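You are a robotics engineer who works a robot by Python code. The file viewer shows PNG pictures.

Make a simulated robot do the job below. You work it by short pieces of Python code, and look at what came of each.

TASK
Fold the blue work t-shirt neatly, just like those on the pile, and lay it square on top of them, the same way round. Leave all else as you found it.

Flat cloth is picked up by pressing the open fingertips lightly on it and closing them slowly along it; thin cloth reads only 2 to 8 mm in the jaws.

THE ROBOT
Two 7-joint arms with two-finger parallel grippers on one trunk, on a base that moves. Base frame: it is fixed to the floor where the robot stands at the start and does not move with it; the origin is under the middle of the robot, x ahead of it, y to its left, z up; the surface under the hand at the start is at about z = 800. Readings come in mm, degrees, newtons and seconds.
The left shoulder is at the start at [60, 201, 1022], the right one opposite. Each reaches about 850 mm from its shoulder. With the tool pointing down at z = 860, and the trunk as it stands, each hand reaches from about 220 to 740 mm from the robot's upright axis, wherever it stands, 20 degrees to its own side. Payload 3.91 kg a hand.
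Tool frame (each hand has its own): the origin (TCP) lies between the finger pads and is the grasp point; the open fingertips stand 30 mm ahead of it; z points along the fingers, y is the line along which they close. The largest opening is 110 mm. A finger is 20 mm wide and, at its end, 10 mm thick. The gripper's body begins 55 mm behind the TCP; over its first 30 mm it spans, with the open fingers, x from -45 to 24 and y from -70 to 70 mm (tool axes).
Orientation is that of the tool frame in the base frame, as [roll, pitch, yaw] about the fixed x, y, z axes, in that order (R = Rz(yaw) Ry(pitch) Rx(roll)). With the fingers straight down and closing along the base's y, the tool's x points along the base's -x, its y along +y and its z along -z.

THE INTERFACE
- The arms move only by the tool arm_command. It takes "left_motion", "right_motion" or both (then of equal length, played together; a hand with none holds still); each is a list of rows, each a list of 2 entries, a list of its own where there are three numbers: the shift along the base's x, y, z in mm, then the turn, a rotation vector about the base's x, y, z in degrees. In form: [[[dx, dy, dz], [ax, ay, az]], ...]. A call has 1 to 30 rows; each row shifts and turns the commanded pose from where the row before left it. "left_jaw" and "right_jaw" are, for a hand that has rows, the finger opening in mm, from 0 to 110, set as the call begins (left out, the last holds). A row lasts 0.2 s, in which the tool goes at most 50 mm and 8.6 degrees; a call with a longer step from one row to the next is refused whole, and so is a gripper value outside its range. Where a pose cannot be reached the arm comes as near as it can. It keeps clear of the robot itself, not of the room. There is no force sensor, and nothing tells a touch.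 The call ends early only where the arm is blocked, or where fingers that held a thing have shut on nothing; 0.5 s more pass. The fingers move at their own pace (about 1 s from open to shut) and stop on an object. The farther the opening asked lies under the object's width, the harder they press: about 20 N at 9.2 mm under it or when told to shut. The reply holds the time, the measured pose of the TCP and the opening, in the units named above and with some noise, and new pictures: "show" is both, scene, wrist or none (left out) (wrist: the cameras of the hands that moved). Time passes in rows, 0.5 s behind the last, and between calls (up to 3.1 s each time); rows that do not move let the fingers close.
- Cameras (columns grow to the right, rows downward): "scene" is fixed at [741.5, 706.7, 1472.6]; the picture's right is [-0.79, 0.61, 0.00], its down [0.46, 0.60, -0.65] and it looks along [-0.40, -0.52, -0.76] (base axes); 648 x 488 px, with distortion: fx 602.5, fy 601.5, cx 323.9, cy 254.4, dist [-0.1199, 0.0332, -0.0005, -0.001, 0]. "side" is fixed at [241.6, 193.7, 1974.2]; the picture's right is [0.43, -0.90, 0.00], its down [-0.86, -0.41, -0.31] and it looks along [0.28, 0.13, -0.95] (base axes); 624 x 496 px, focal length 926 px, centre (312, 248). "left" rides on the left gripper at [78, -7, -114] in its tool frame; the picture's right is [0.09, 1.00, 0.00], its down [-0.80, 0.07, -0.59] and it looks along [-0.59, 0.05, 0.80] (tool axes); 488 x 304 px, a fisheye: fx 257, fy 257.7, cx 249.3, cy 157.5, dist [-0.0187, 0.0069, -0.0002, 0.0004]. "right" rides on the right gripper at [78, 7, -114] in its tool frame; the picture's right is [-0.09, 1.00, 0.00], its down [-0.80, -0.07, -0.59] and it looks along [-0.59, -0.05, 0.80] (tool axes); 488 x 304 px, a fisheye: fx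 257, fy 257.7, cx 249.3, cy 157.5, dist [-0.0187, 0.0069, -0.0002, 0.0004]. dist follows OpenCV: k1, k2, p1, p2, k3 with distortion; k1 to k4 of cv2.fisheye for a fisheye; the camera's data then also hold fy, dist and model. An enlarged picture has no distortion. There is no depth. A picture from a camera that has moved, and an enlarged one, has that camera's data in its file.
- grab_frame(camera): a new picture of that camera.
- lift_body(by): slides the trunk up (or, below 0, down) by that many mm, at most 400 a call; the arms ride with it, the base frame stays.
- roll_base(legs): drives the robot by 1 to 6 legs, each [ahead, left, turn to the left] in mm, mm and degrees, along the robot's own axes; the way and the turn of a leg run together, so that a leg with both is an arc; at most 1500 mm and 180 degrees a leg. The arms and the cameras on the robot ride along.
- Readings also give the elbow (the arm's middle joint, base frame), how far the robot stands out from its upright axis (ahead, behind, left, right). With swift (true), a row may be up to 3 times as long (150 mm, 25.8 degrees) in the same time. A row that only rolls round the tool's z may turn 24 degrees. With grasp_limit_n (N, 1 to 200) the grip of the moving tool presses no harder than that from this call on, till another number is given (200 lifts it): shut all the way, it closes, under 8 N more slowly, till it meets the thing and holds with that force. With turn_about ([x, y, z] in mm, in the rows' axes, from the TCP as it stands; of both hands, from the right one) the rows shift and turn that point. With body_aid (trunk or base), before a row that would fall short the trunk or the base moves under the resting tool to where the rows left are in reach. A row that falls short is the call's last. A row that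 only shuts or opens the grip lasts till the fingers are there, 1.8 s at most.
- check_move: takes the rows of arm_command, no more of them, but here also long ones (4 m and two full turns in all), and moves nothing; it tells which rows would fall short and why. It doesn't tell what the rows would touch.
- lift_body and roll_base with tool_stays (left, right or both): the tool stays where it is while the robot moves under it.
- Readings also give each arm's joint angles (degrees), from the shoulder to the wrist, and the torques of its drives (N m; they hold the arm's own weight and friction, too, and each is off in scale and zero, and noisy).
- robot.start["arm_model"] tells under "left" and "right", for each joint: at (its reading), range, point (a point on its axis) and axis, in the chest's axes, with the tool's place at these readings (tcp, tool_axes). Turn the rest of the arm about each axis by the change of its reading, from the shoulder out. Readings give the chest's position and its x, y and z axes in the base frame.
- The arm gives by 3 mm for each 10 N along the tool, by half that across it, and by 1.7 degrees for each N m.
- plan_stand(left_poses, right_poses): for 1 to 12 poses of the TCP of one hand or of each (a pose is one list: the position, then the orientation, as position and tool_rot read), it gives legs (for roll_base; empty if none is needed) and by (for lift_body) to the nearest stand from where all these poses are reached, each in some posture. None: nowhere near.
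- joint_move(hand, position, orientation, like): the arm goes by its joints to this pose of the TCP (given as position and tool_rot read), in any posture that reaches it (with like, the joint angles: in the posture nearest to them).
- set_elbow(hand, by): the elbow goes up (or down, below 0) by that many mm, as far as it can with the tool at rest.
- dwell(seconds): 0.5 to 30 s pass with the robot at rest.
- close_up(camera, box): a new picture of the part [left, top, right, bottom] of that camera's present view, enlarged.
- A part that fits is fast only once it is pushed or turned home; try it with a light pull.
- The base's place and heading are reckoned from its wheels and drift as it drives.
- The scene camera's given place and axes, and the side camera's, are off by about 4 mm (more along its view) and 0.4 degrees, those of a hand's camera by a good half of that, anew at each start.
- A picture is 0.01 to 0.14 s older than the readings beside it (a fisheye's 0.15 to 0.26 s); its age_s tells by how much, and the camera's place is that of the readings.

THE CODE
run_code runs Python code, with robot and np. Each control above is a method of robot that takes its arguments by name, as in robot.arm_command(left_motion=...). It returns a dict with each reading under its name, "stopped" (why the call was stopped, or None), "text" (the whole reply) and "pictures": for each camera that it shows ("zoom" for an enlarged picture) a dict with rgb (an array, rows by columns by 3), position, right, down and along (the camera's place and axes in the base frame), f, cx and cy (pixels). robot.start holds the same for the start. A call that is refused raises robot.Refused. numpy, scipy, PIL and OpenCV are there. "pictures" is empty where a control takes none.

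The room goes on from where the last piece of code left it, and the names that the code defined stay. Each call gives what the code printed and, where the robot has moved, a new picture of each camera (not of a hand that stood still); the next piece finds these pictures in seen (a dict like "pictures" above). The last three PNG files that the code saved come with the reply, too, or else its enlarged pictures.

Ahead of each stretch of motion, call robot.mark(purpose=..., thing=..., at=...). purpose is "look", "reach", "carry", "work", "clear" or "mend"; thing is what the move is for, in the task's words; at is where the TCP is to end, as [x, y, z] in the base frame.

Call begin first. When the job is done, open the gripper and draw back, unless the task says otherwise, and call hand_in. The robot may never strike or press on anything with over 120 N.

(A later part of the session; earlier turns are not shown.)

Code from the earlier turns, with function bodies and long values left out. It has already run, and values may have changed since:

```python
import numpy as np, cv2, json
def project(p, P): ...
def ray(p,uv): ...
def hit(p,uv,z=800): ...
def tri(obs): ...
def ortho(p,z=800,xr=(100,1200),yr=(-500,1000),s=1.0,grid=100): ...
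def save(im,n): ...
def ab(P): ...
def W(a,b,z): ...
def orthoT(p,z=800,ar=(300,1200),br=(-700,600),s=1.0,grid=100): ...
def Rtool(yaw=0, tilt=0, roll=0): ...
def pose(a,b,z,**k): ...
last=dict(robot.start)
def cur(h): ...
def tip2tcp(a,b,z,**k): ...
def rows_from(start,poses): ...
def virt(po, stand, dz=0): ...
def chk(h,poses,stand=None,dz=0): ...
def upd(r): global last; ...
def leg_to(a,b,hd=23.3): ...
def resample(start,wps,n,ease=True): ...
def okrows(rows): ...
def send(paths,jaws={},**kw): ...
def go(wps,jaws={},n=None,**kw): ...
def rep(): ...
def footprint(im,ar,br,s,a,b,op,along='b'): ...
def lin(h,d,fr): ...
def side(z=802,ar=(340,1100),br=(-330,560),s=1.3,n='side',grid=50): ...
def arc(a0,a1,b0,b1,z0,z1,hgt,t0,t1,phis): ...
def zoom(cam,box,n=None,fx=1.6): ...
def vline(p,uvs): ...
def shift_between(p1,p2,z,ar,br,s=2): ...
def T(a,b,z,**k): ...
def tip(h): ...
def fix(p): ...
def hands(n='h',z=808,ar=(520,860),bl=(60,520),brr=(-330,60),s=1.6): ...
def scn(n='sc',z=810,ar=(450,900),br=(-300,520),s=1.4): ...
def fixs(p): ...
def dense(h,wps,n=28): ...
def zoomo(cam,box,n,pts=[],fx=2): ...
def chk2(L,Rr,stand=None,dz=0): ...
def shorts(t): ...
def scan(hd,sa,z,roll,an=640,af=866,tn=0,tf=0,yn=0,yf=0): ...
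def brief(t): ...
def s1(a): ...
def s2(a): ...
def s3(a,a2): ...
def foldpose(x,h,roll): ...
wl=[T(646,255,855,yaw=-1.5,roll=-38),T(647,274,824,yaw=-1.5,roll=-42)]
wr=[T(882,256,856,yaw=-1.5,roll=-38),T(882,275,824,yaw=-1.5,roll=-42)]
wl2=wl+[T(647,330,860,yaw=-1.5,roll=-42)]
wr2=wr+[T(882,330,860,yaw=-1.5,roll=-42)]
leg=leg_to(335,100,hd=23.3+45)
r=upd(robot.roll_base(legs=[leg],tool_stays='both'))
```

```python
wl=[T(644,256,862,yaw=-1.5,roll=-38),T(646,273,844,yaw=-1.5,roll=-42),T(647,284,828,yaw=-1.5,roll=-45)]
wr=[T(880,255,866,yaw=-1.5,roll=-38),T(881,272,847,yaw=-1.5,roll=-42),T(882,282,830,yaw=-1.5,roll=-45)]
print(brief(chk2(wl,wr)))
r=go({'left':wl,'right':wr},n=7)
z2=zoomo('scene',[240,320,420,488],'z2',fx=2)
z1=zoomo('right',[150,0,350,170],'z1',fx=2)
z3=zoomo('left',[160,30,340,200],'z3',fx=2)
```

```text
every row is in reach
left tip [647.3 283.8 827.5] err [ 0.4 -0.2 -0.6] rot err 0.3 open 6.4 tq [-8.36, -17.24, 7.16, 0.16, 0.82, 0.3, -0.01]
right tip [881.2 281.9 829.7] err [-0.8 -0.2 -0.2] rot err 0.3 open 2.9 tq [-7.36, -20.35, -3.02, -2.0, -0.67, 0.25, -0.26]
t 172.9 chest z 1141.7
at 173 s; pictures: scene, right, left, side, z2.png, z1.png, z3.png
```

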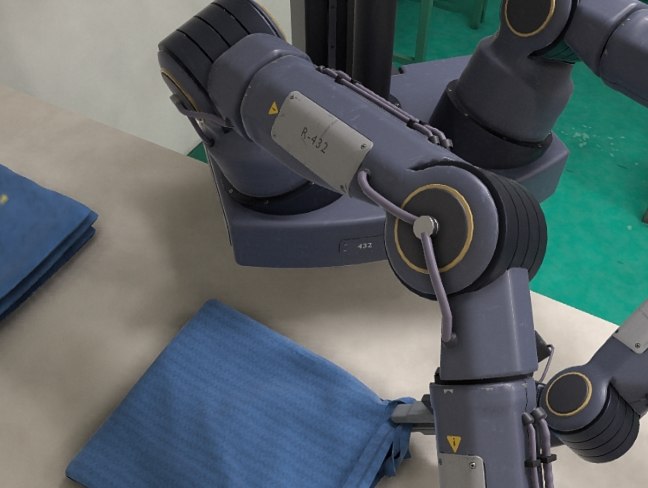

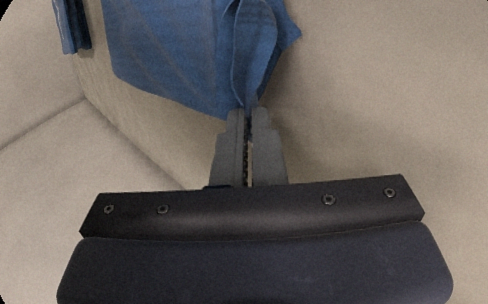

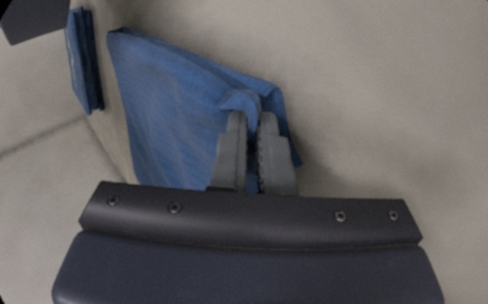

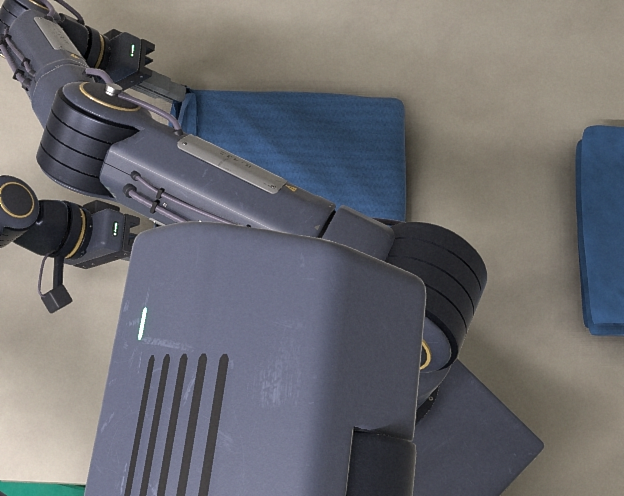

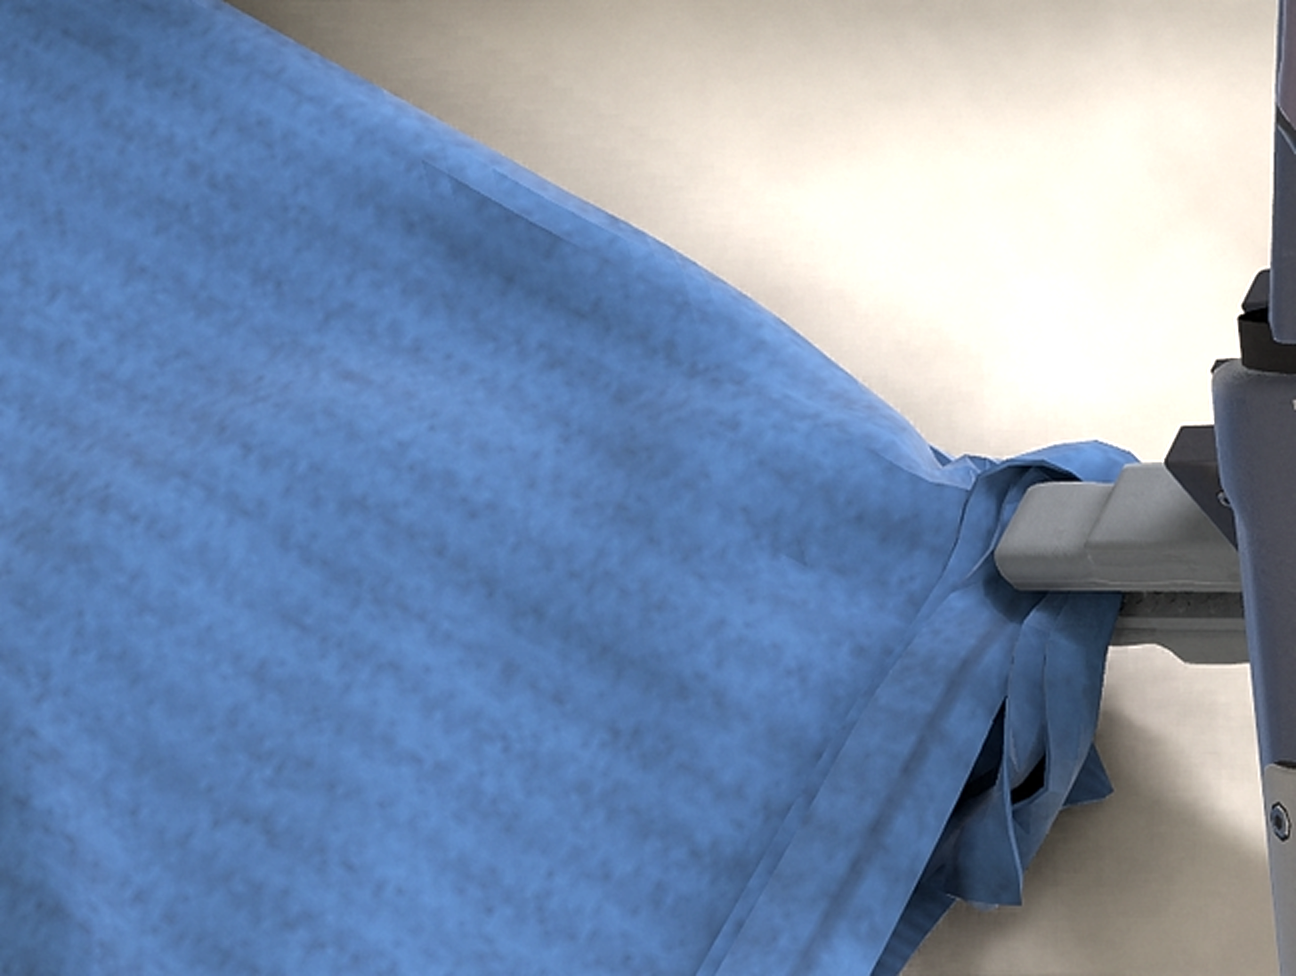

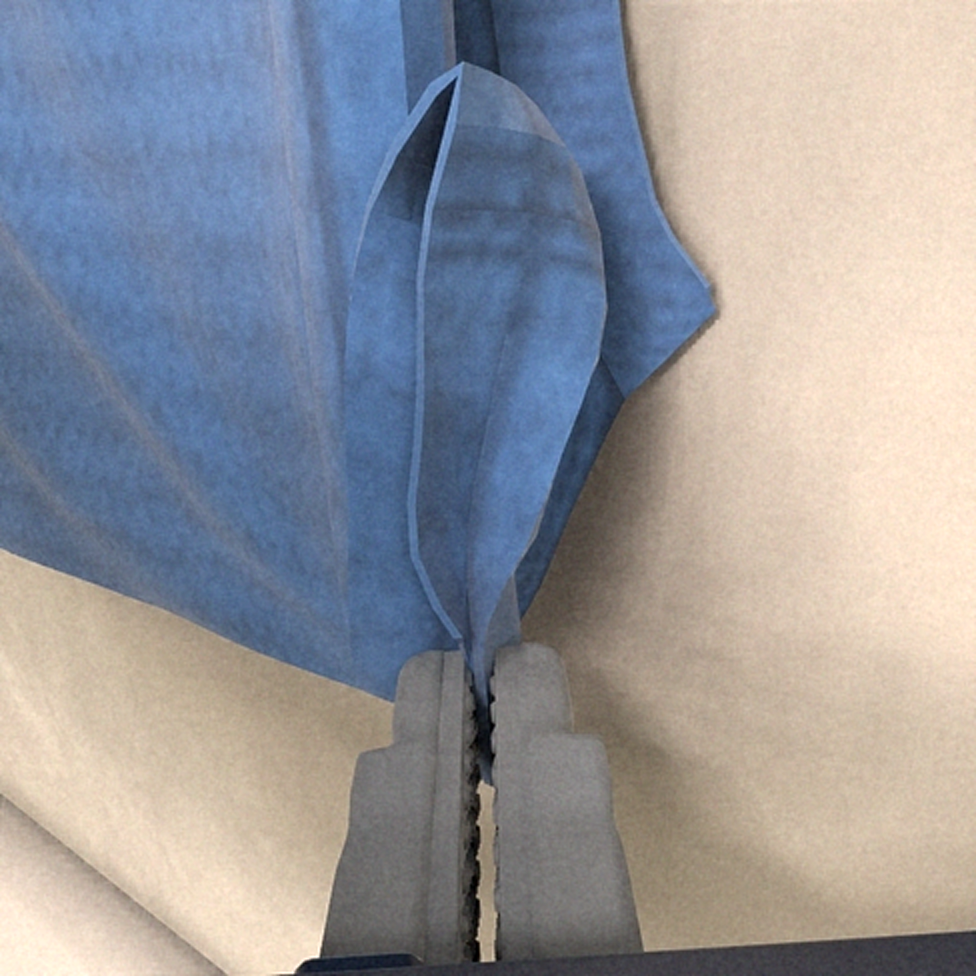

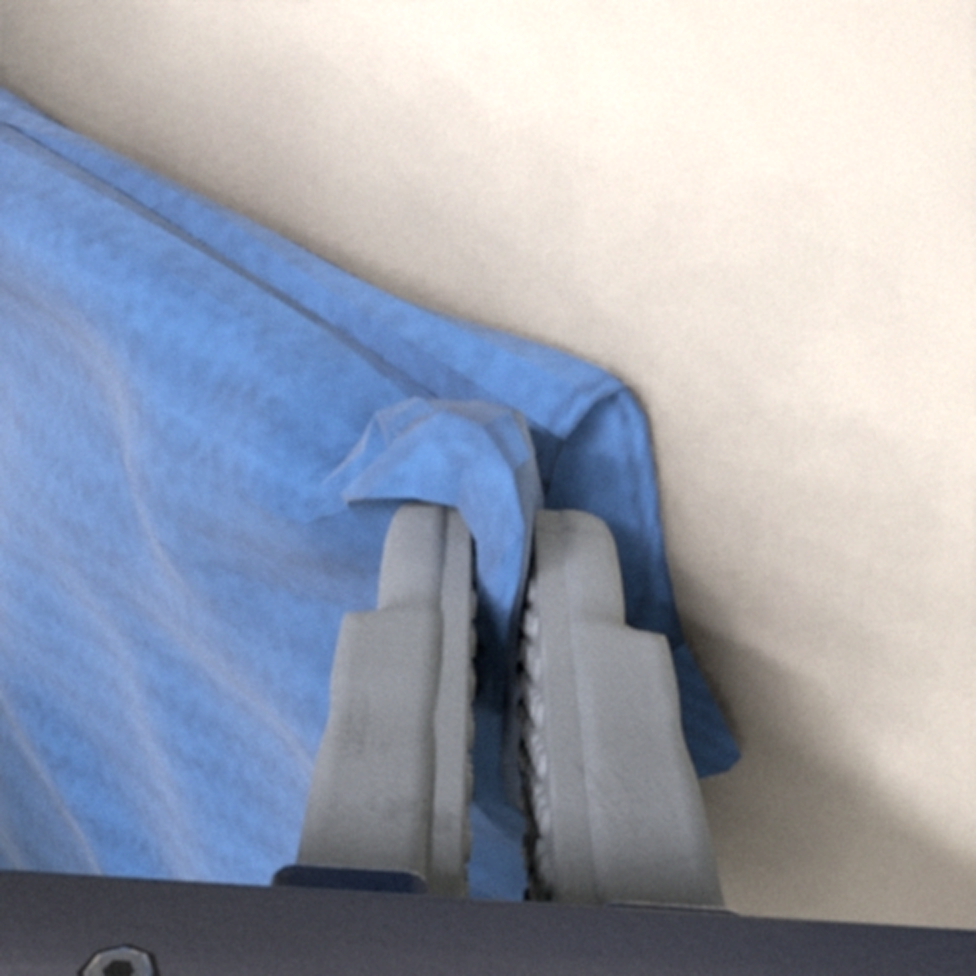

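```python
robot.mark(purpose="clear",thing="hem of the blue t-shirt",at=[float(x) for x in T(647,330,860,roll=-45)[0]])
r=send({'left':[T(646,282,823,yaw=-1.5,roll=-42),T(646,280,820,yaw=-1.5,roll=-38)],'right':[T(882,280,824,yaw=-1.5,roll=-42),T(882,278,819,yaw=-1.5,roll=-38)]})
r=send({'left':[T(646,276,822,yaw=-1.5,roll=-33),T(646,273,823,yaw=-1.5,roll=-28),T(646,272,823,yaw=-1.5,roll=-25)],'right':[T(882,274,820,yaw=-1.5,roll=-33),T(882,271,821,yaw=-1.5,roll=-28),T(882,270,821,yaw=-1.5,roll=-25)]},jaws={'left':30,'right':30})
z2=zoomo('scene',[260,340,440,488],'z2',fx=2)
z1=zoomo('right',[150,0,350,170],'z1',fx=2)
z3=zoomo('left',[160,30,340,200],'z3',fx=2)
```

```text
left tip [646.5 279.2 819.7] err [ 0.5 -0.8 -0.3] rot err 0.1 open 6.4 tq [-7.85, -16.26, 7.19, -0.27, 0.76, 0.43, -0.09]
right tip [882.  277.5 818.5] err [ 0.1 -0.4 -0.6] rot err 0.4 open 2.9 tq [-6.43, -19.19, -2.83, -2.35, -0.71, 0.23, -0.24]
t 174.5 chest z 1141.7
left tip [647.1 270.9 823. ] err [ 1.1 -1.  -0.1] rot err 0.2 open 30.2 tq [-7.12, -17.12, 6.24, -0.96, 0.46, 0.13, -0.01]
right tip [882.7 268.9 821. ] err [ 0.7 -1.   0. ] rot err 0.1 open 29.9 tq [-6.51, -17.59, -2.52, -2.69, -0.38, 0.29, -0.25]
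t 175.5 chest z 1141.6
at 176 s; pictures: scene, right, left, side, z2.png, z1.png, z3.png
```

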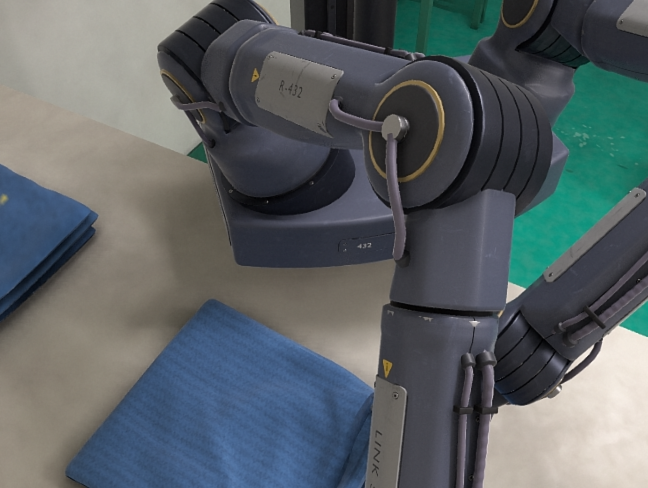

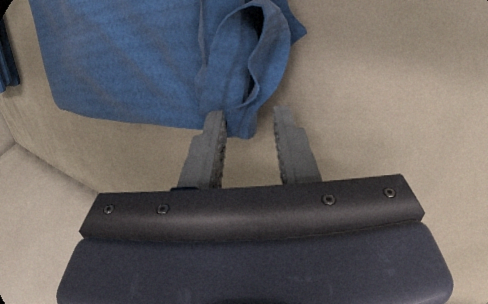

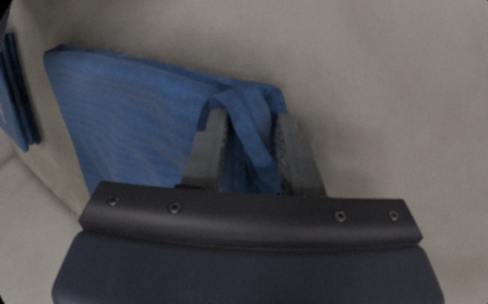

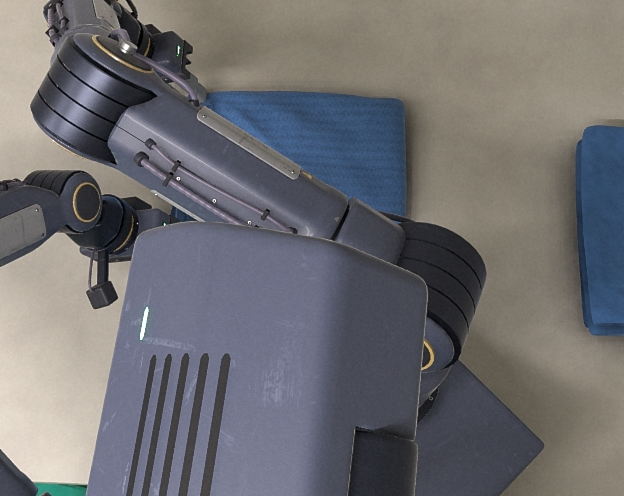

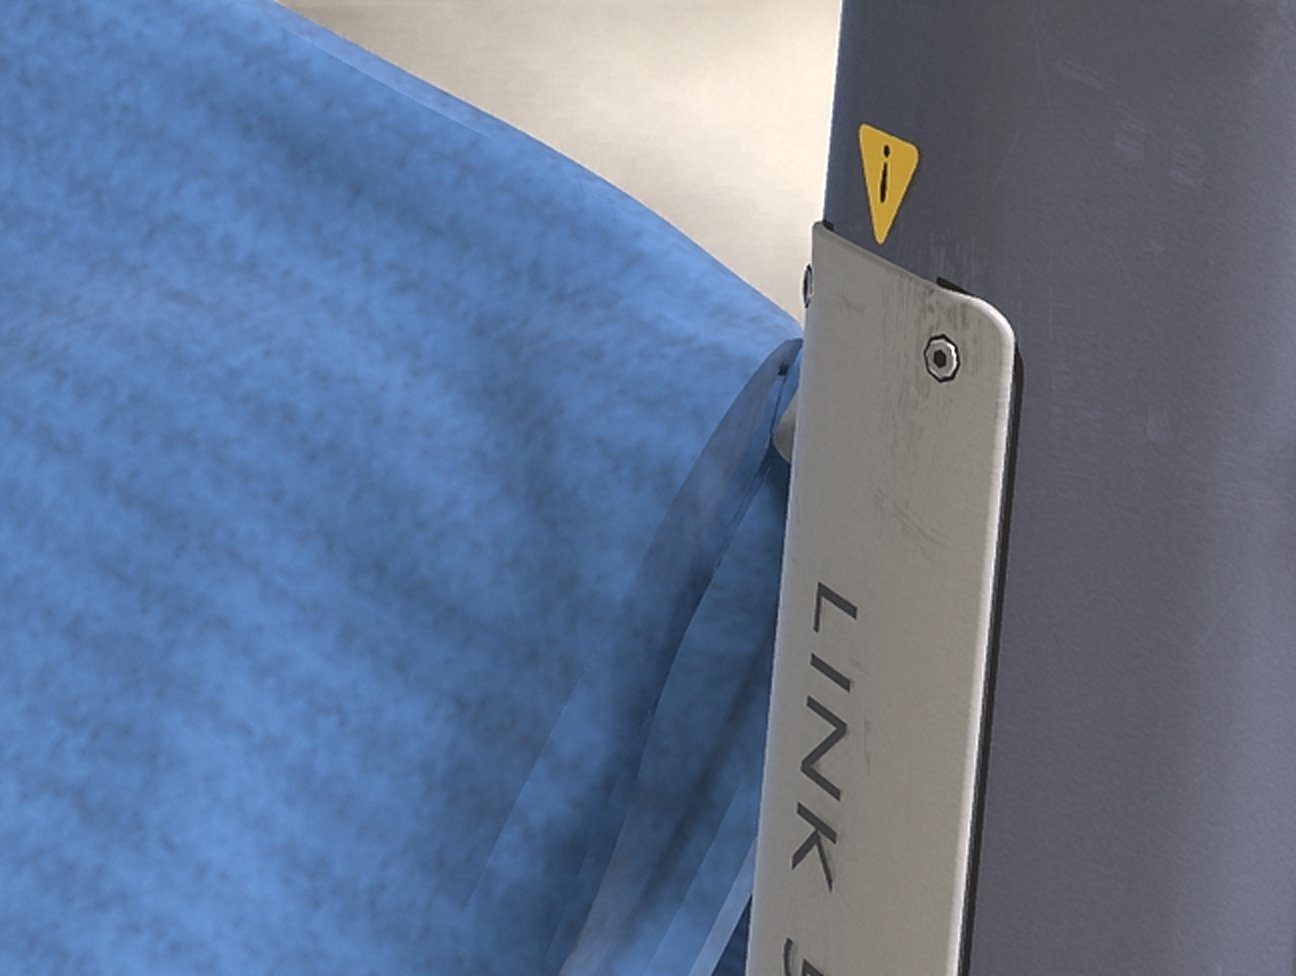

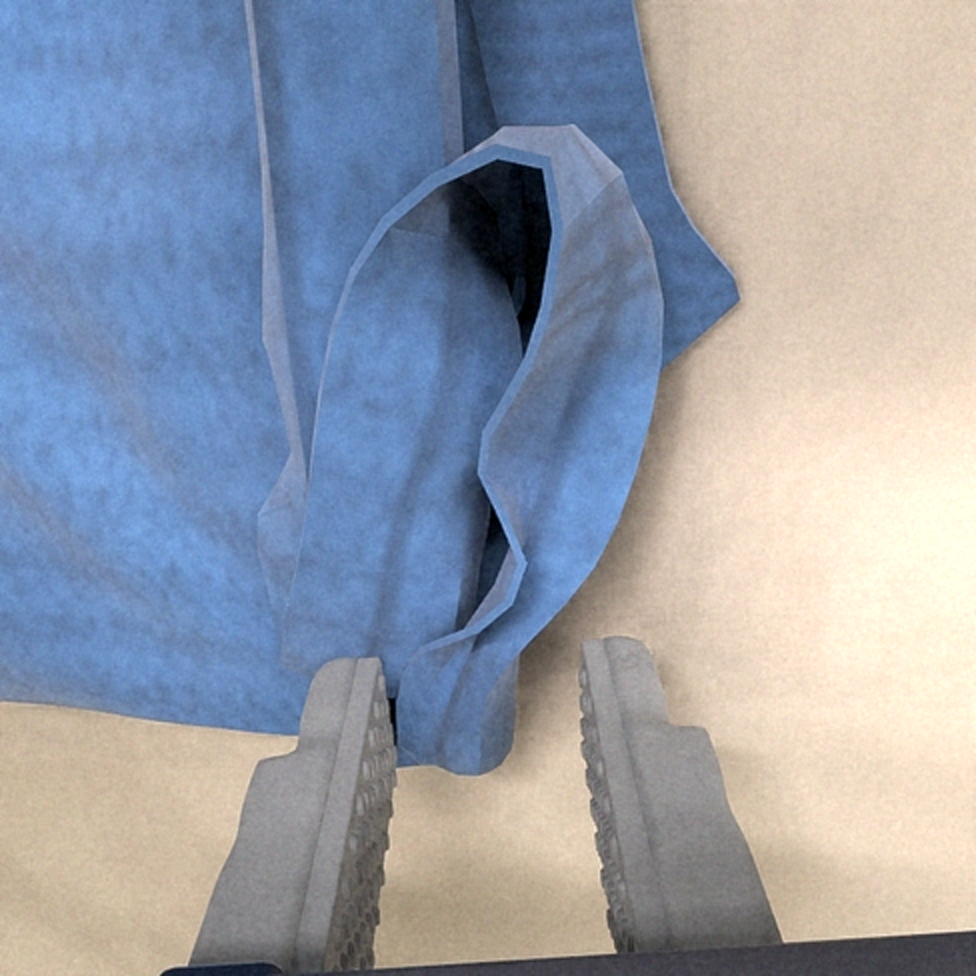

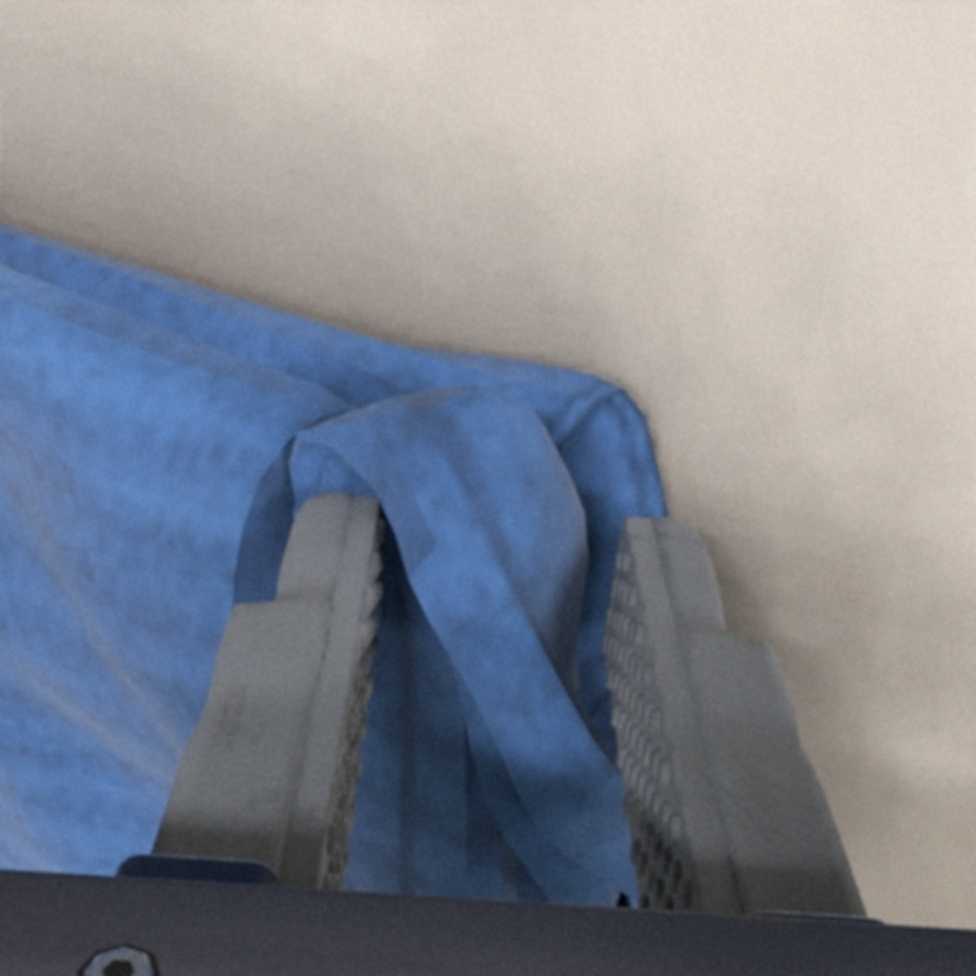

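```python
wl=[T(646,283,848,yaw=-1.5,roll=-22),T(655,275,885,yaw=-1.5,roll=-8)]
wr=[T(882,281,846,yaw=-1.5,roll=-22),T(865,272,885,yaw=-1.5,roll=-8)]
r=go({'left':wl,'right':wr},n=6)
z2=zoomo('scene',[260,340,440,488],'z2',fx=2)
z1=zoomo('right',[150,0,350,170],'z1',fx=2)
z3=zoomo('left',[160,30,340,200],'z3',fx=2)
```

```text
left tip [656.2 274.2 884.3] err [ 1.2 -0.8 -0.7] rot err 0.2 open 30.4 tq [-7.06, -17.48, 5.26, -1.81, 0.4, 0.13, -0.02]
right tip [865.4 270.9 884.9] err [ 0.3 -1.  -0.1] rot err 0.3 open 29.9 tq [-5.5, -14.78, -2.2, -2.61, -0.28, 0.06, -0.2]
t 177.5 chest z 1141.7
at 178 s; pictures: scene, right, left, side, z2.png, z1.png, z3.png
```

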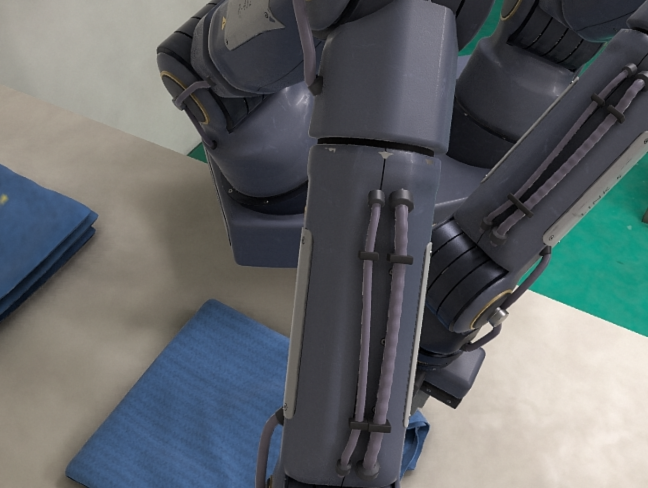

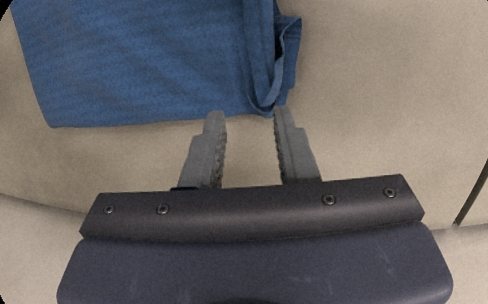

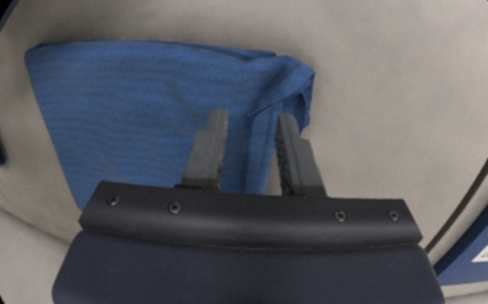

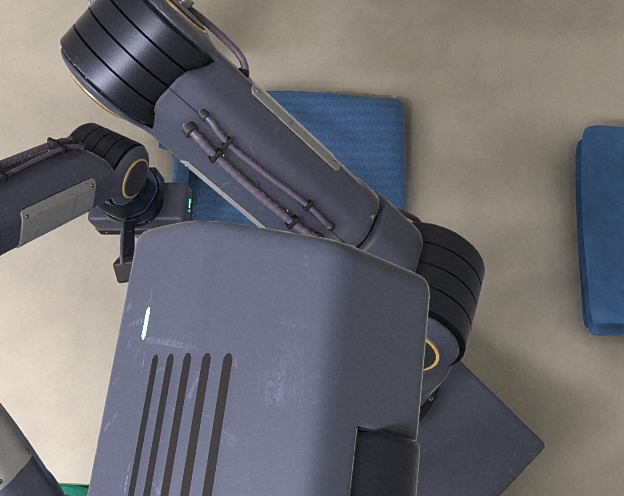

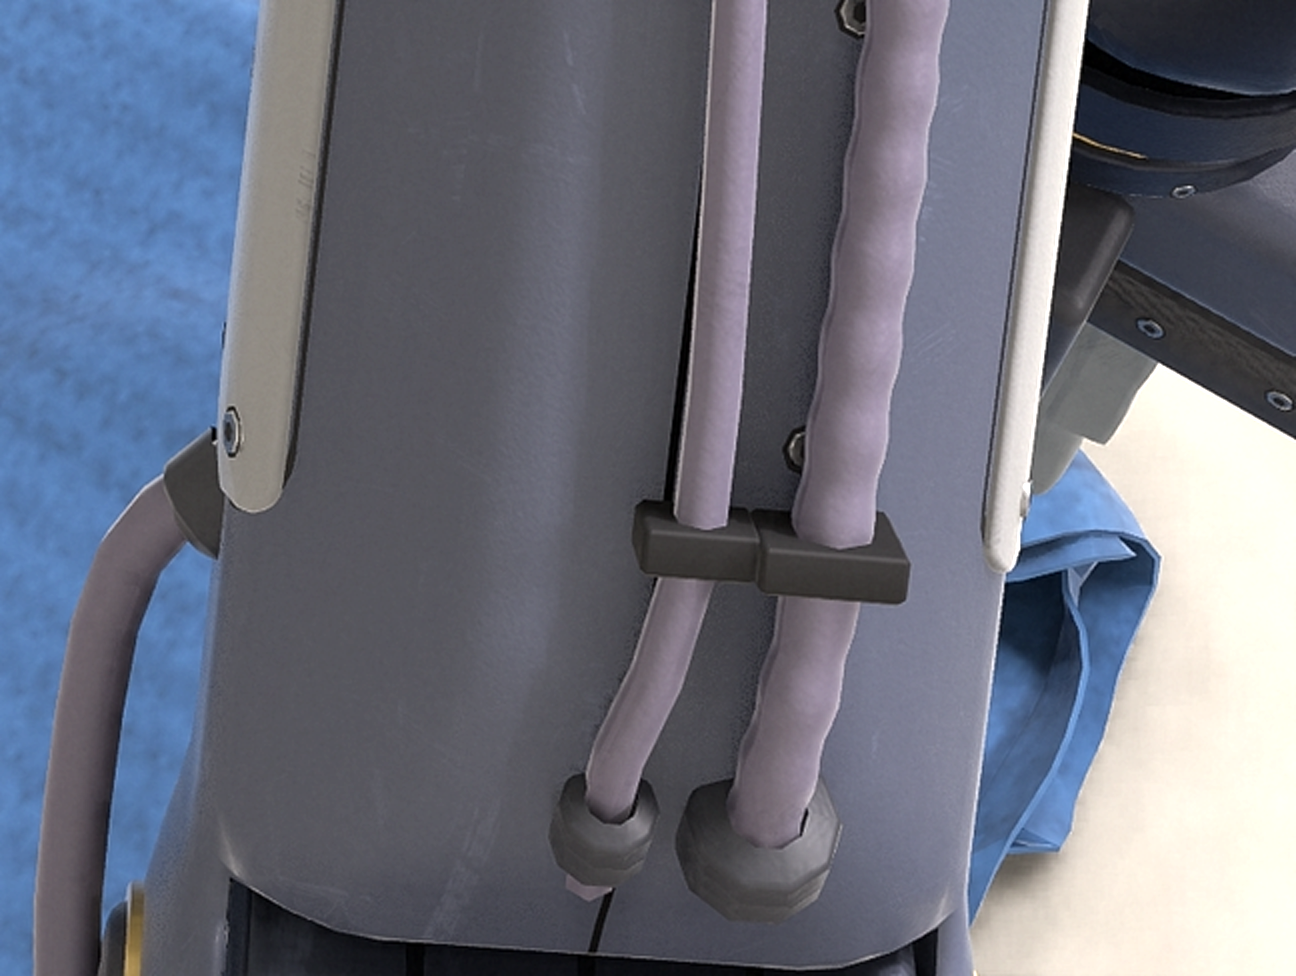

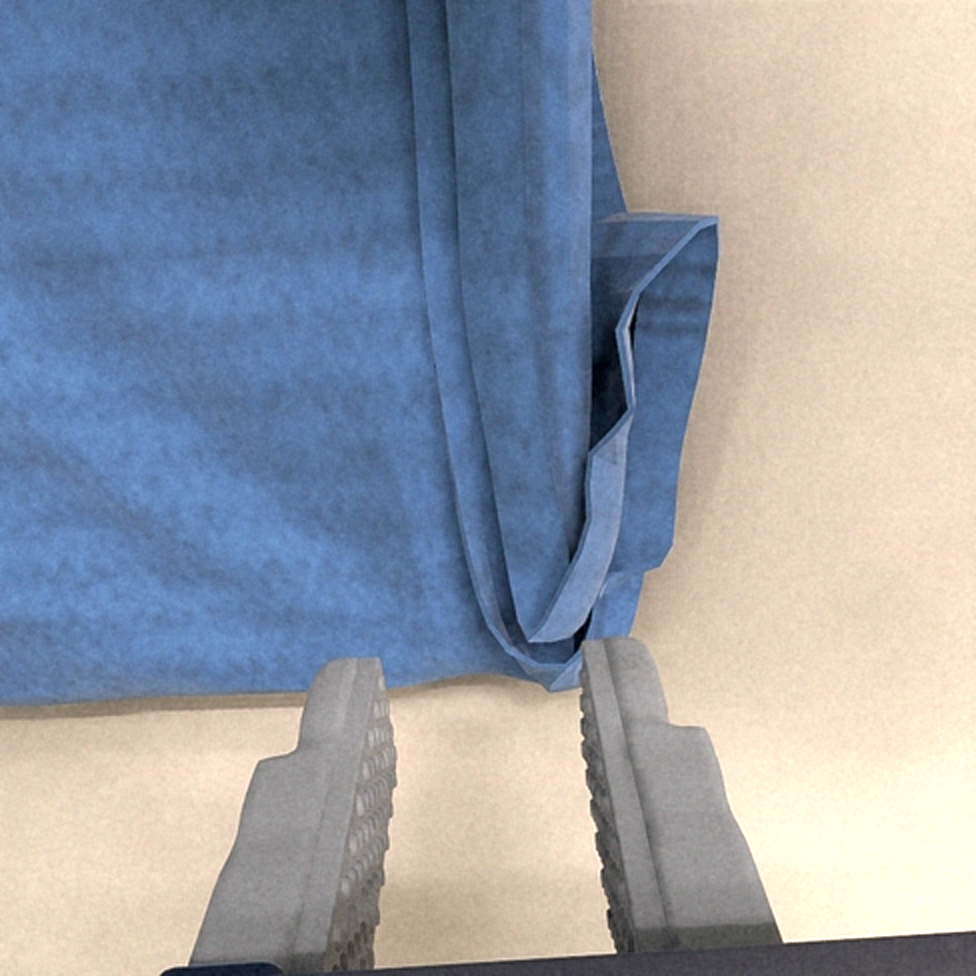

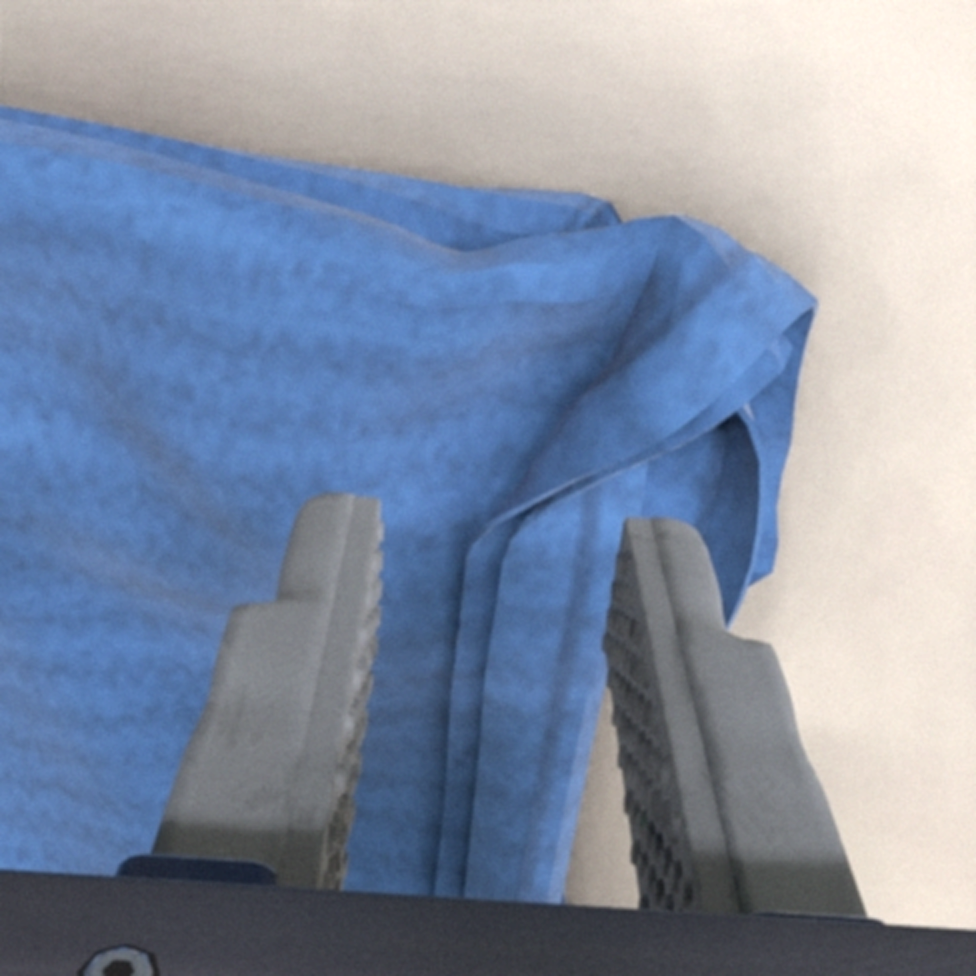

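```python
ZL1=z3; ZR1=z1
l=fix(robot.grab_frame(camera='left')['pictures']['left']); rr=fix(robot.grab_frame(camera='right')['pictures']['right'])
im=np.vstack([orthoT(rr,818,(745,925),(150,350),3.4,20),orthoT(l,818,(600,745),(150,350),3.4,20)])
save(np.clip(im.astype(float)*1.4,0,255).astype(np.uint8),'h')
print(ab(l['position']),ab(rr['position']))
for nm,z,uv in [('R outer edge top',z1,(408,20)),('R outer edge mid',z1,(435,350)),('R inner edge',z1,(450,100)),('R fold',z1,(592,100)),('R corner',z1,(555,688)),('R seam corner',z1,(716,218)),('L corner',z3,(815,303)),('L cuff start',z3,(470,545)),('L edge',z3,(437,880)),('L fold',z3,(565,880))]:
    print(nm,[ab(hit(z,np.array(uv)/2,zz)) for zz in (810,825,840)])
```

```text
[ 579.3  288.9 1028.3] [ 787.2  301.  1025.4]
R outer edge top [array([[776.8, 258.8, 810. ]]), array([[777.5, 261.8, 825. ]]), array([[778.2, 264.7, 840. ]])]
R outer edge mid [array([[827.5, 256. , 810. ]]), array([[824.7, 259.2, 825. ]]), array([[821.9, 262.3, 840. ]])]
R inner edge [array([[788.3, 264.4, 810. ]]), array([[788.2, 267. , 825. ]]), array([[788.1, 269.5, 840. ]])]
R fold [array([[791. , 288.9, 810. ]]), array([[790.8, 289.7, 825. ]]), array([[790.5, 290.6, 840. ]])]
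R corner [array([[903.5, 274.3, 810. ]]), array([[895.4, 276.2, 825. ]]), array([[887.3, 278. , 840. ]])]
R seam corner [array([[810.5, 309.9, 810. ]]), array([[808.9, 309.3, 825. ]]), array([[807.3, 308.7, 840. ]])]
L corner [array([[640.6, 320.7, 810. ]]), array([[636.4, 318.5, 825. ]]), array([[632.1, 316.3, 840. ]])]
L cuff start [array([[695.5, 263.6, 810. ]]), array([[687.5, 265.3, 825. ]]), array([[679.5, 267.1, 840. ]])]
L edge [array([[789.6, 261. , 810. ]]), array([[775.1, 262.9, 825. ]]), array([[760.7, 264.8, 840. ]])]
L fold [array([[783.3, 292.5, 810. ]]), array([[769.3, 292.3, 825. ]]), array([[755.3, 292. , 840. ]])]
at 178 s; pictures: h.png
```

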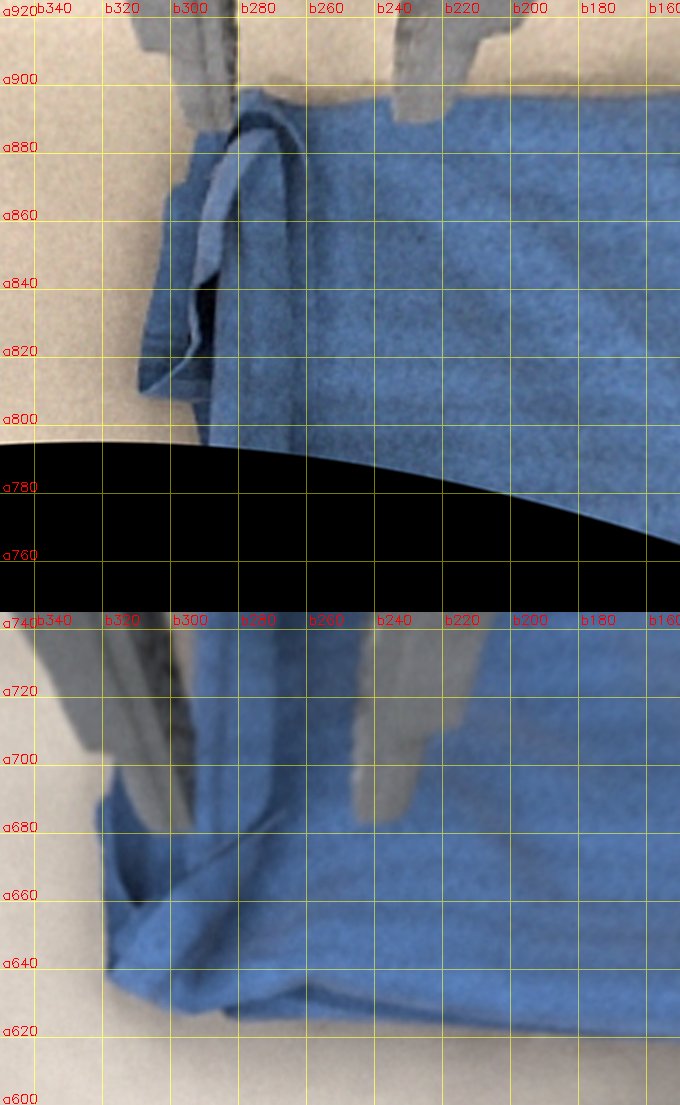

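```python
def comb(a,bf,zf,op=80,roll=8,yaw=-1.5):
    # pose for which the inner edge of the -b fingertip is at (a,bf,zf)
    return T(a,bf+op/2*np.cos(np.radians(roll)),zf+op/2*np.sin(np.radians(roll)),yaw=yaw,roll=roll)
for aL,aR in [(700,852),(697,856),(692,858)]:
    wl=[comb(aL,246,840),comb(aL,248,812),comb(aL,290,811),comb(aL,335,808),comb(aL,345,840)]
    wr=[comb(aR,244,840),comb(aR,246,810),comb(aR,288,809),comb(aR,333,807),comb(aR,343,840)]
    print(aL,aR,brief(chk2(wl,wr)))
```

```text
700 852 every row is in reach
697 856 every row is in reach
692 858 every row is in reach
at 178 s; pictures: scene, side
```

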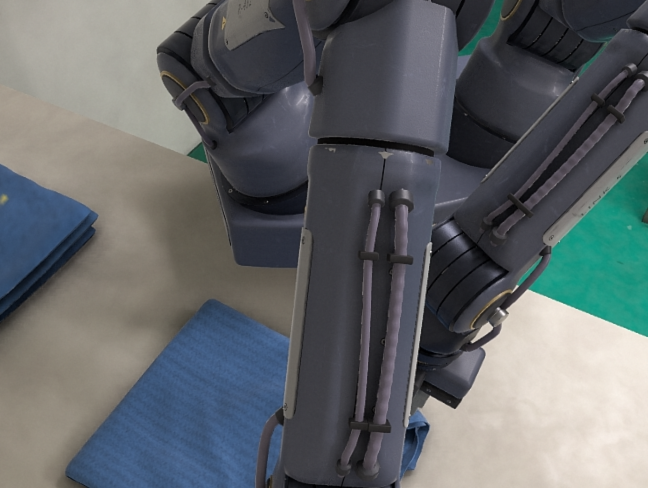

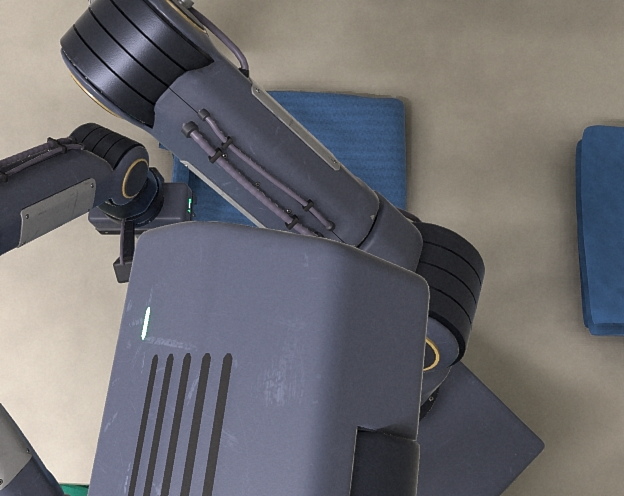

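```python
aL,aR=694,858
robot.mark(purpose="mend",thing="turned-back hem of the blue t-shirt",at=[float(x) for x in comb(aL,335,808)[0]])
r=go({'left':[comb(685,246,850,roll=3),comb(aL,246,825),comb(aL,248,812)],'right':[comb(860,243,850,roll=3),comb(aR,243,825),comb(aR,245,810)]},jaws={'left':80,'right':80},n=7)
z1=zoomo('right',[120,0,370,190],'z1',fx=2)
z3=zoomo('left',[120,10,370,200],'z3',fx=2)
```

```text
left tip [694.8 284.8 818.5] err [ 0.8 -2.7  0.9] rot err 0.2 open 79.8 tq [-5.09, -17.46, 3.1, -1.63, -0.09, 0.18, -0.15]
right tip [858.4 282.9 815.8] err [ 0.4 -1.7  0.2] rot err 0.2 open 80.0 tq [-6.43, -14.18, 0.26, -2.29, -0.06, 0.01, -0.14]
t 179.4 chest z 1141.8
at 179 s; pictures: scene, right, left, side, z1.png, z3.png
```

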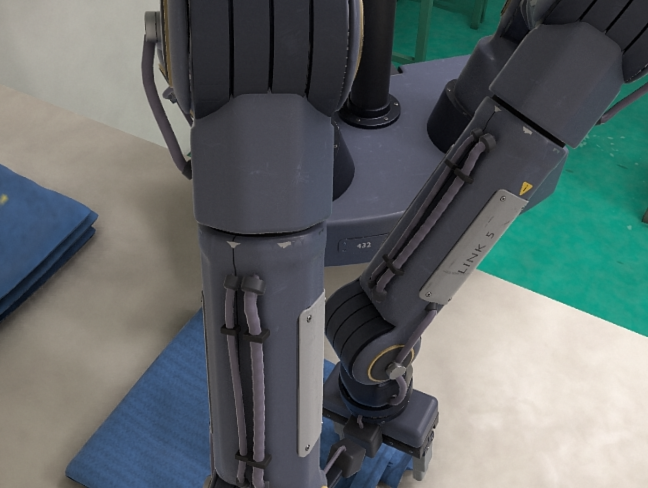

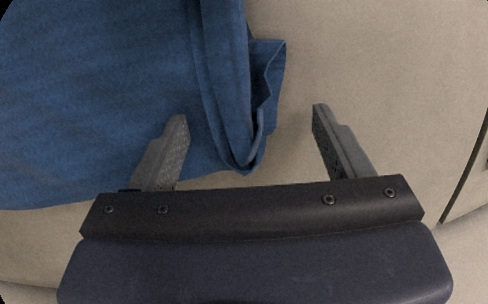

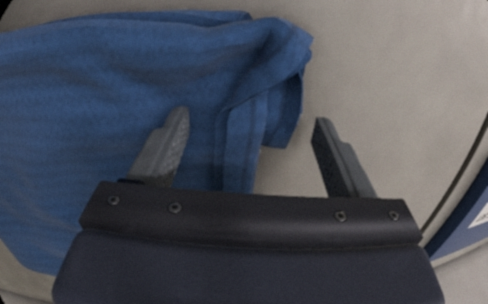

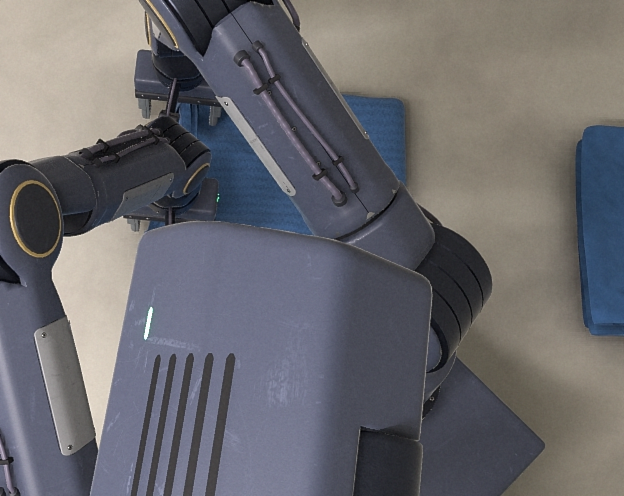

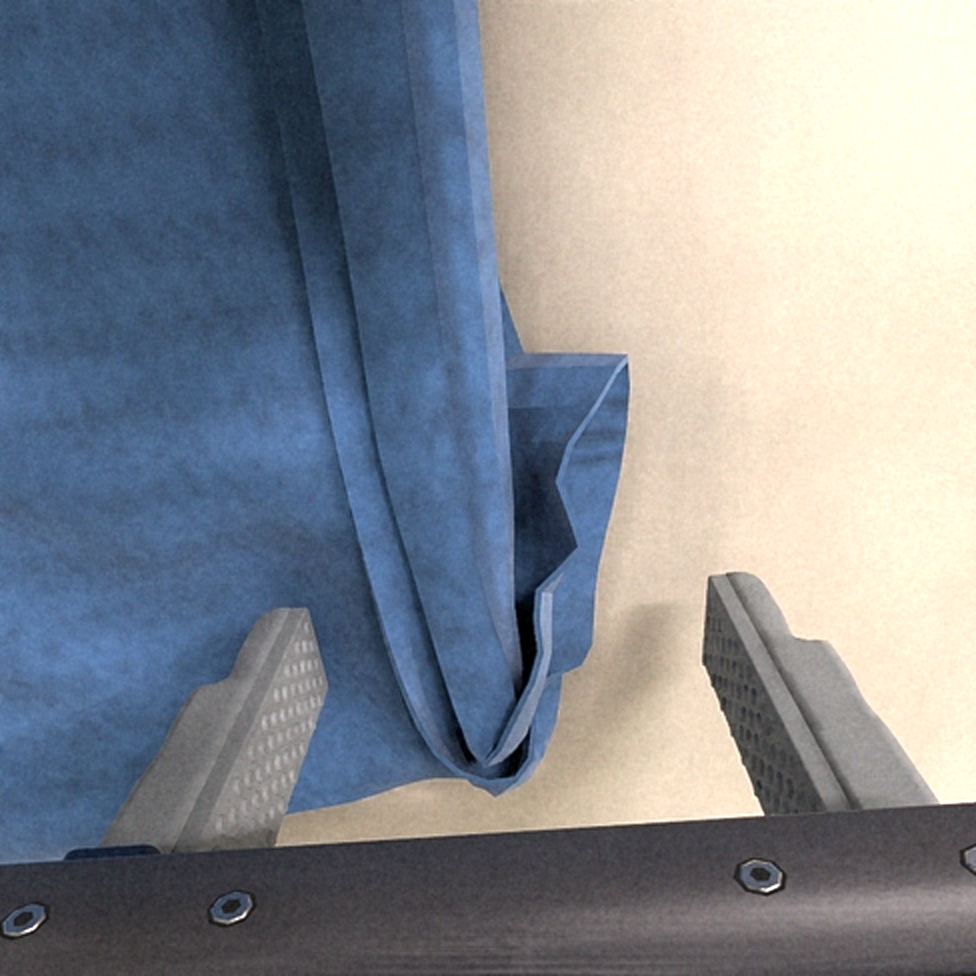

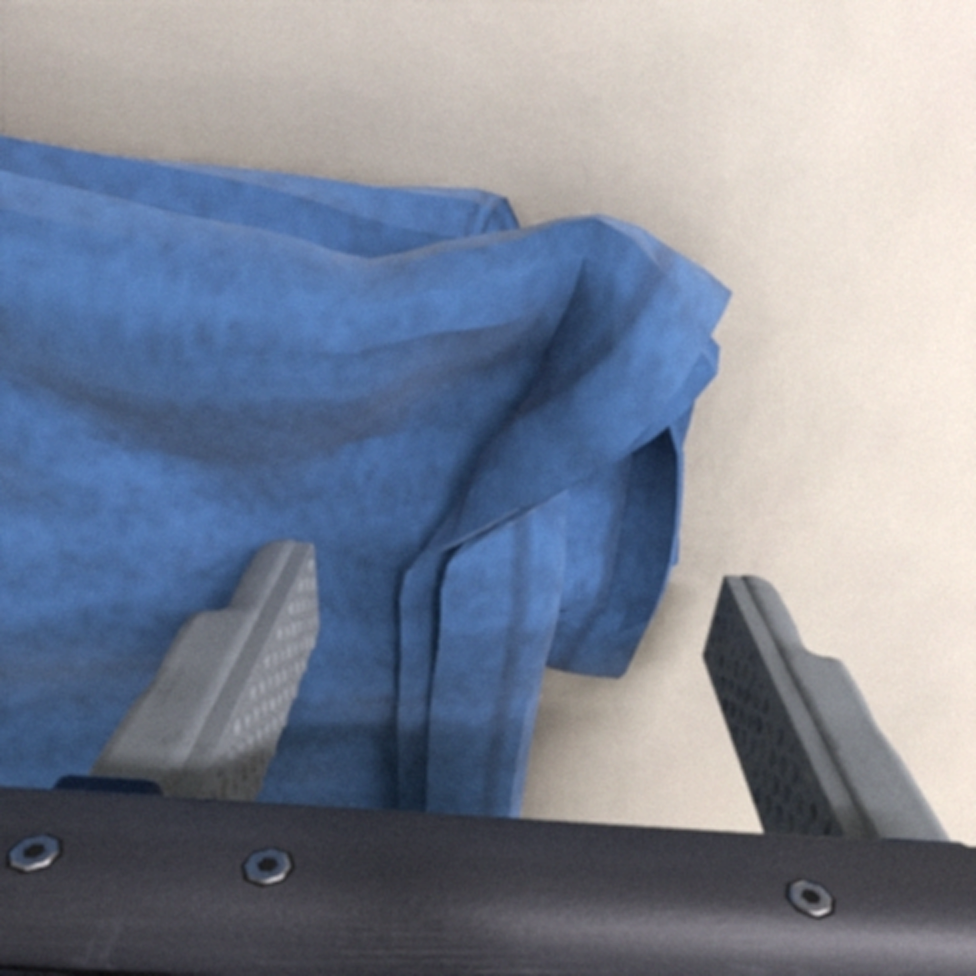

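```python
r=go({'left':[comb(aL,252,813.8),comb(aL,275,813),comb(aL,298,812)],'right':[comb(aR,249,810.8),comb(aR,272,810.5),comb(aR,295,810)]},n=7)
z1=zoomo('right',[120,0,370,190],'z1',fx=2)
z3=zoomo('left',[120,10,370,200],'z3',fx=2)
```

```text
left tip [695.1 335.3 818. ] err [ 1.  -2.2  0.4] rot err 0.3 open 80.0 tq [-6.06, -17.64, 2.91, -2.0, -0.22, 0.46, -0.02]
right tip [858.6 334.4 815.4] err [ 0.6 -0.1 -0.2] rot err 0.2 open 80.0 tq [-6.48, -15.73, -0.58, -2.74, 0.01, -0.05, -0.18]
t 181.9 chest z 1141.7
at 182 s; pictures: scene, right, left, side, z1.png, z3.png
```

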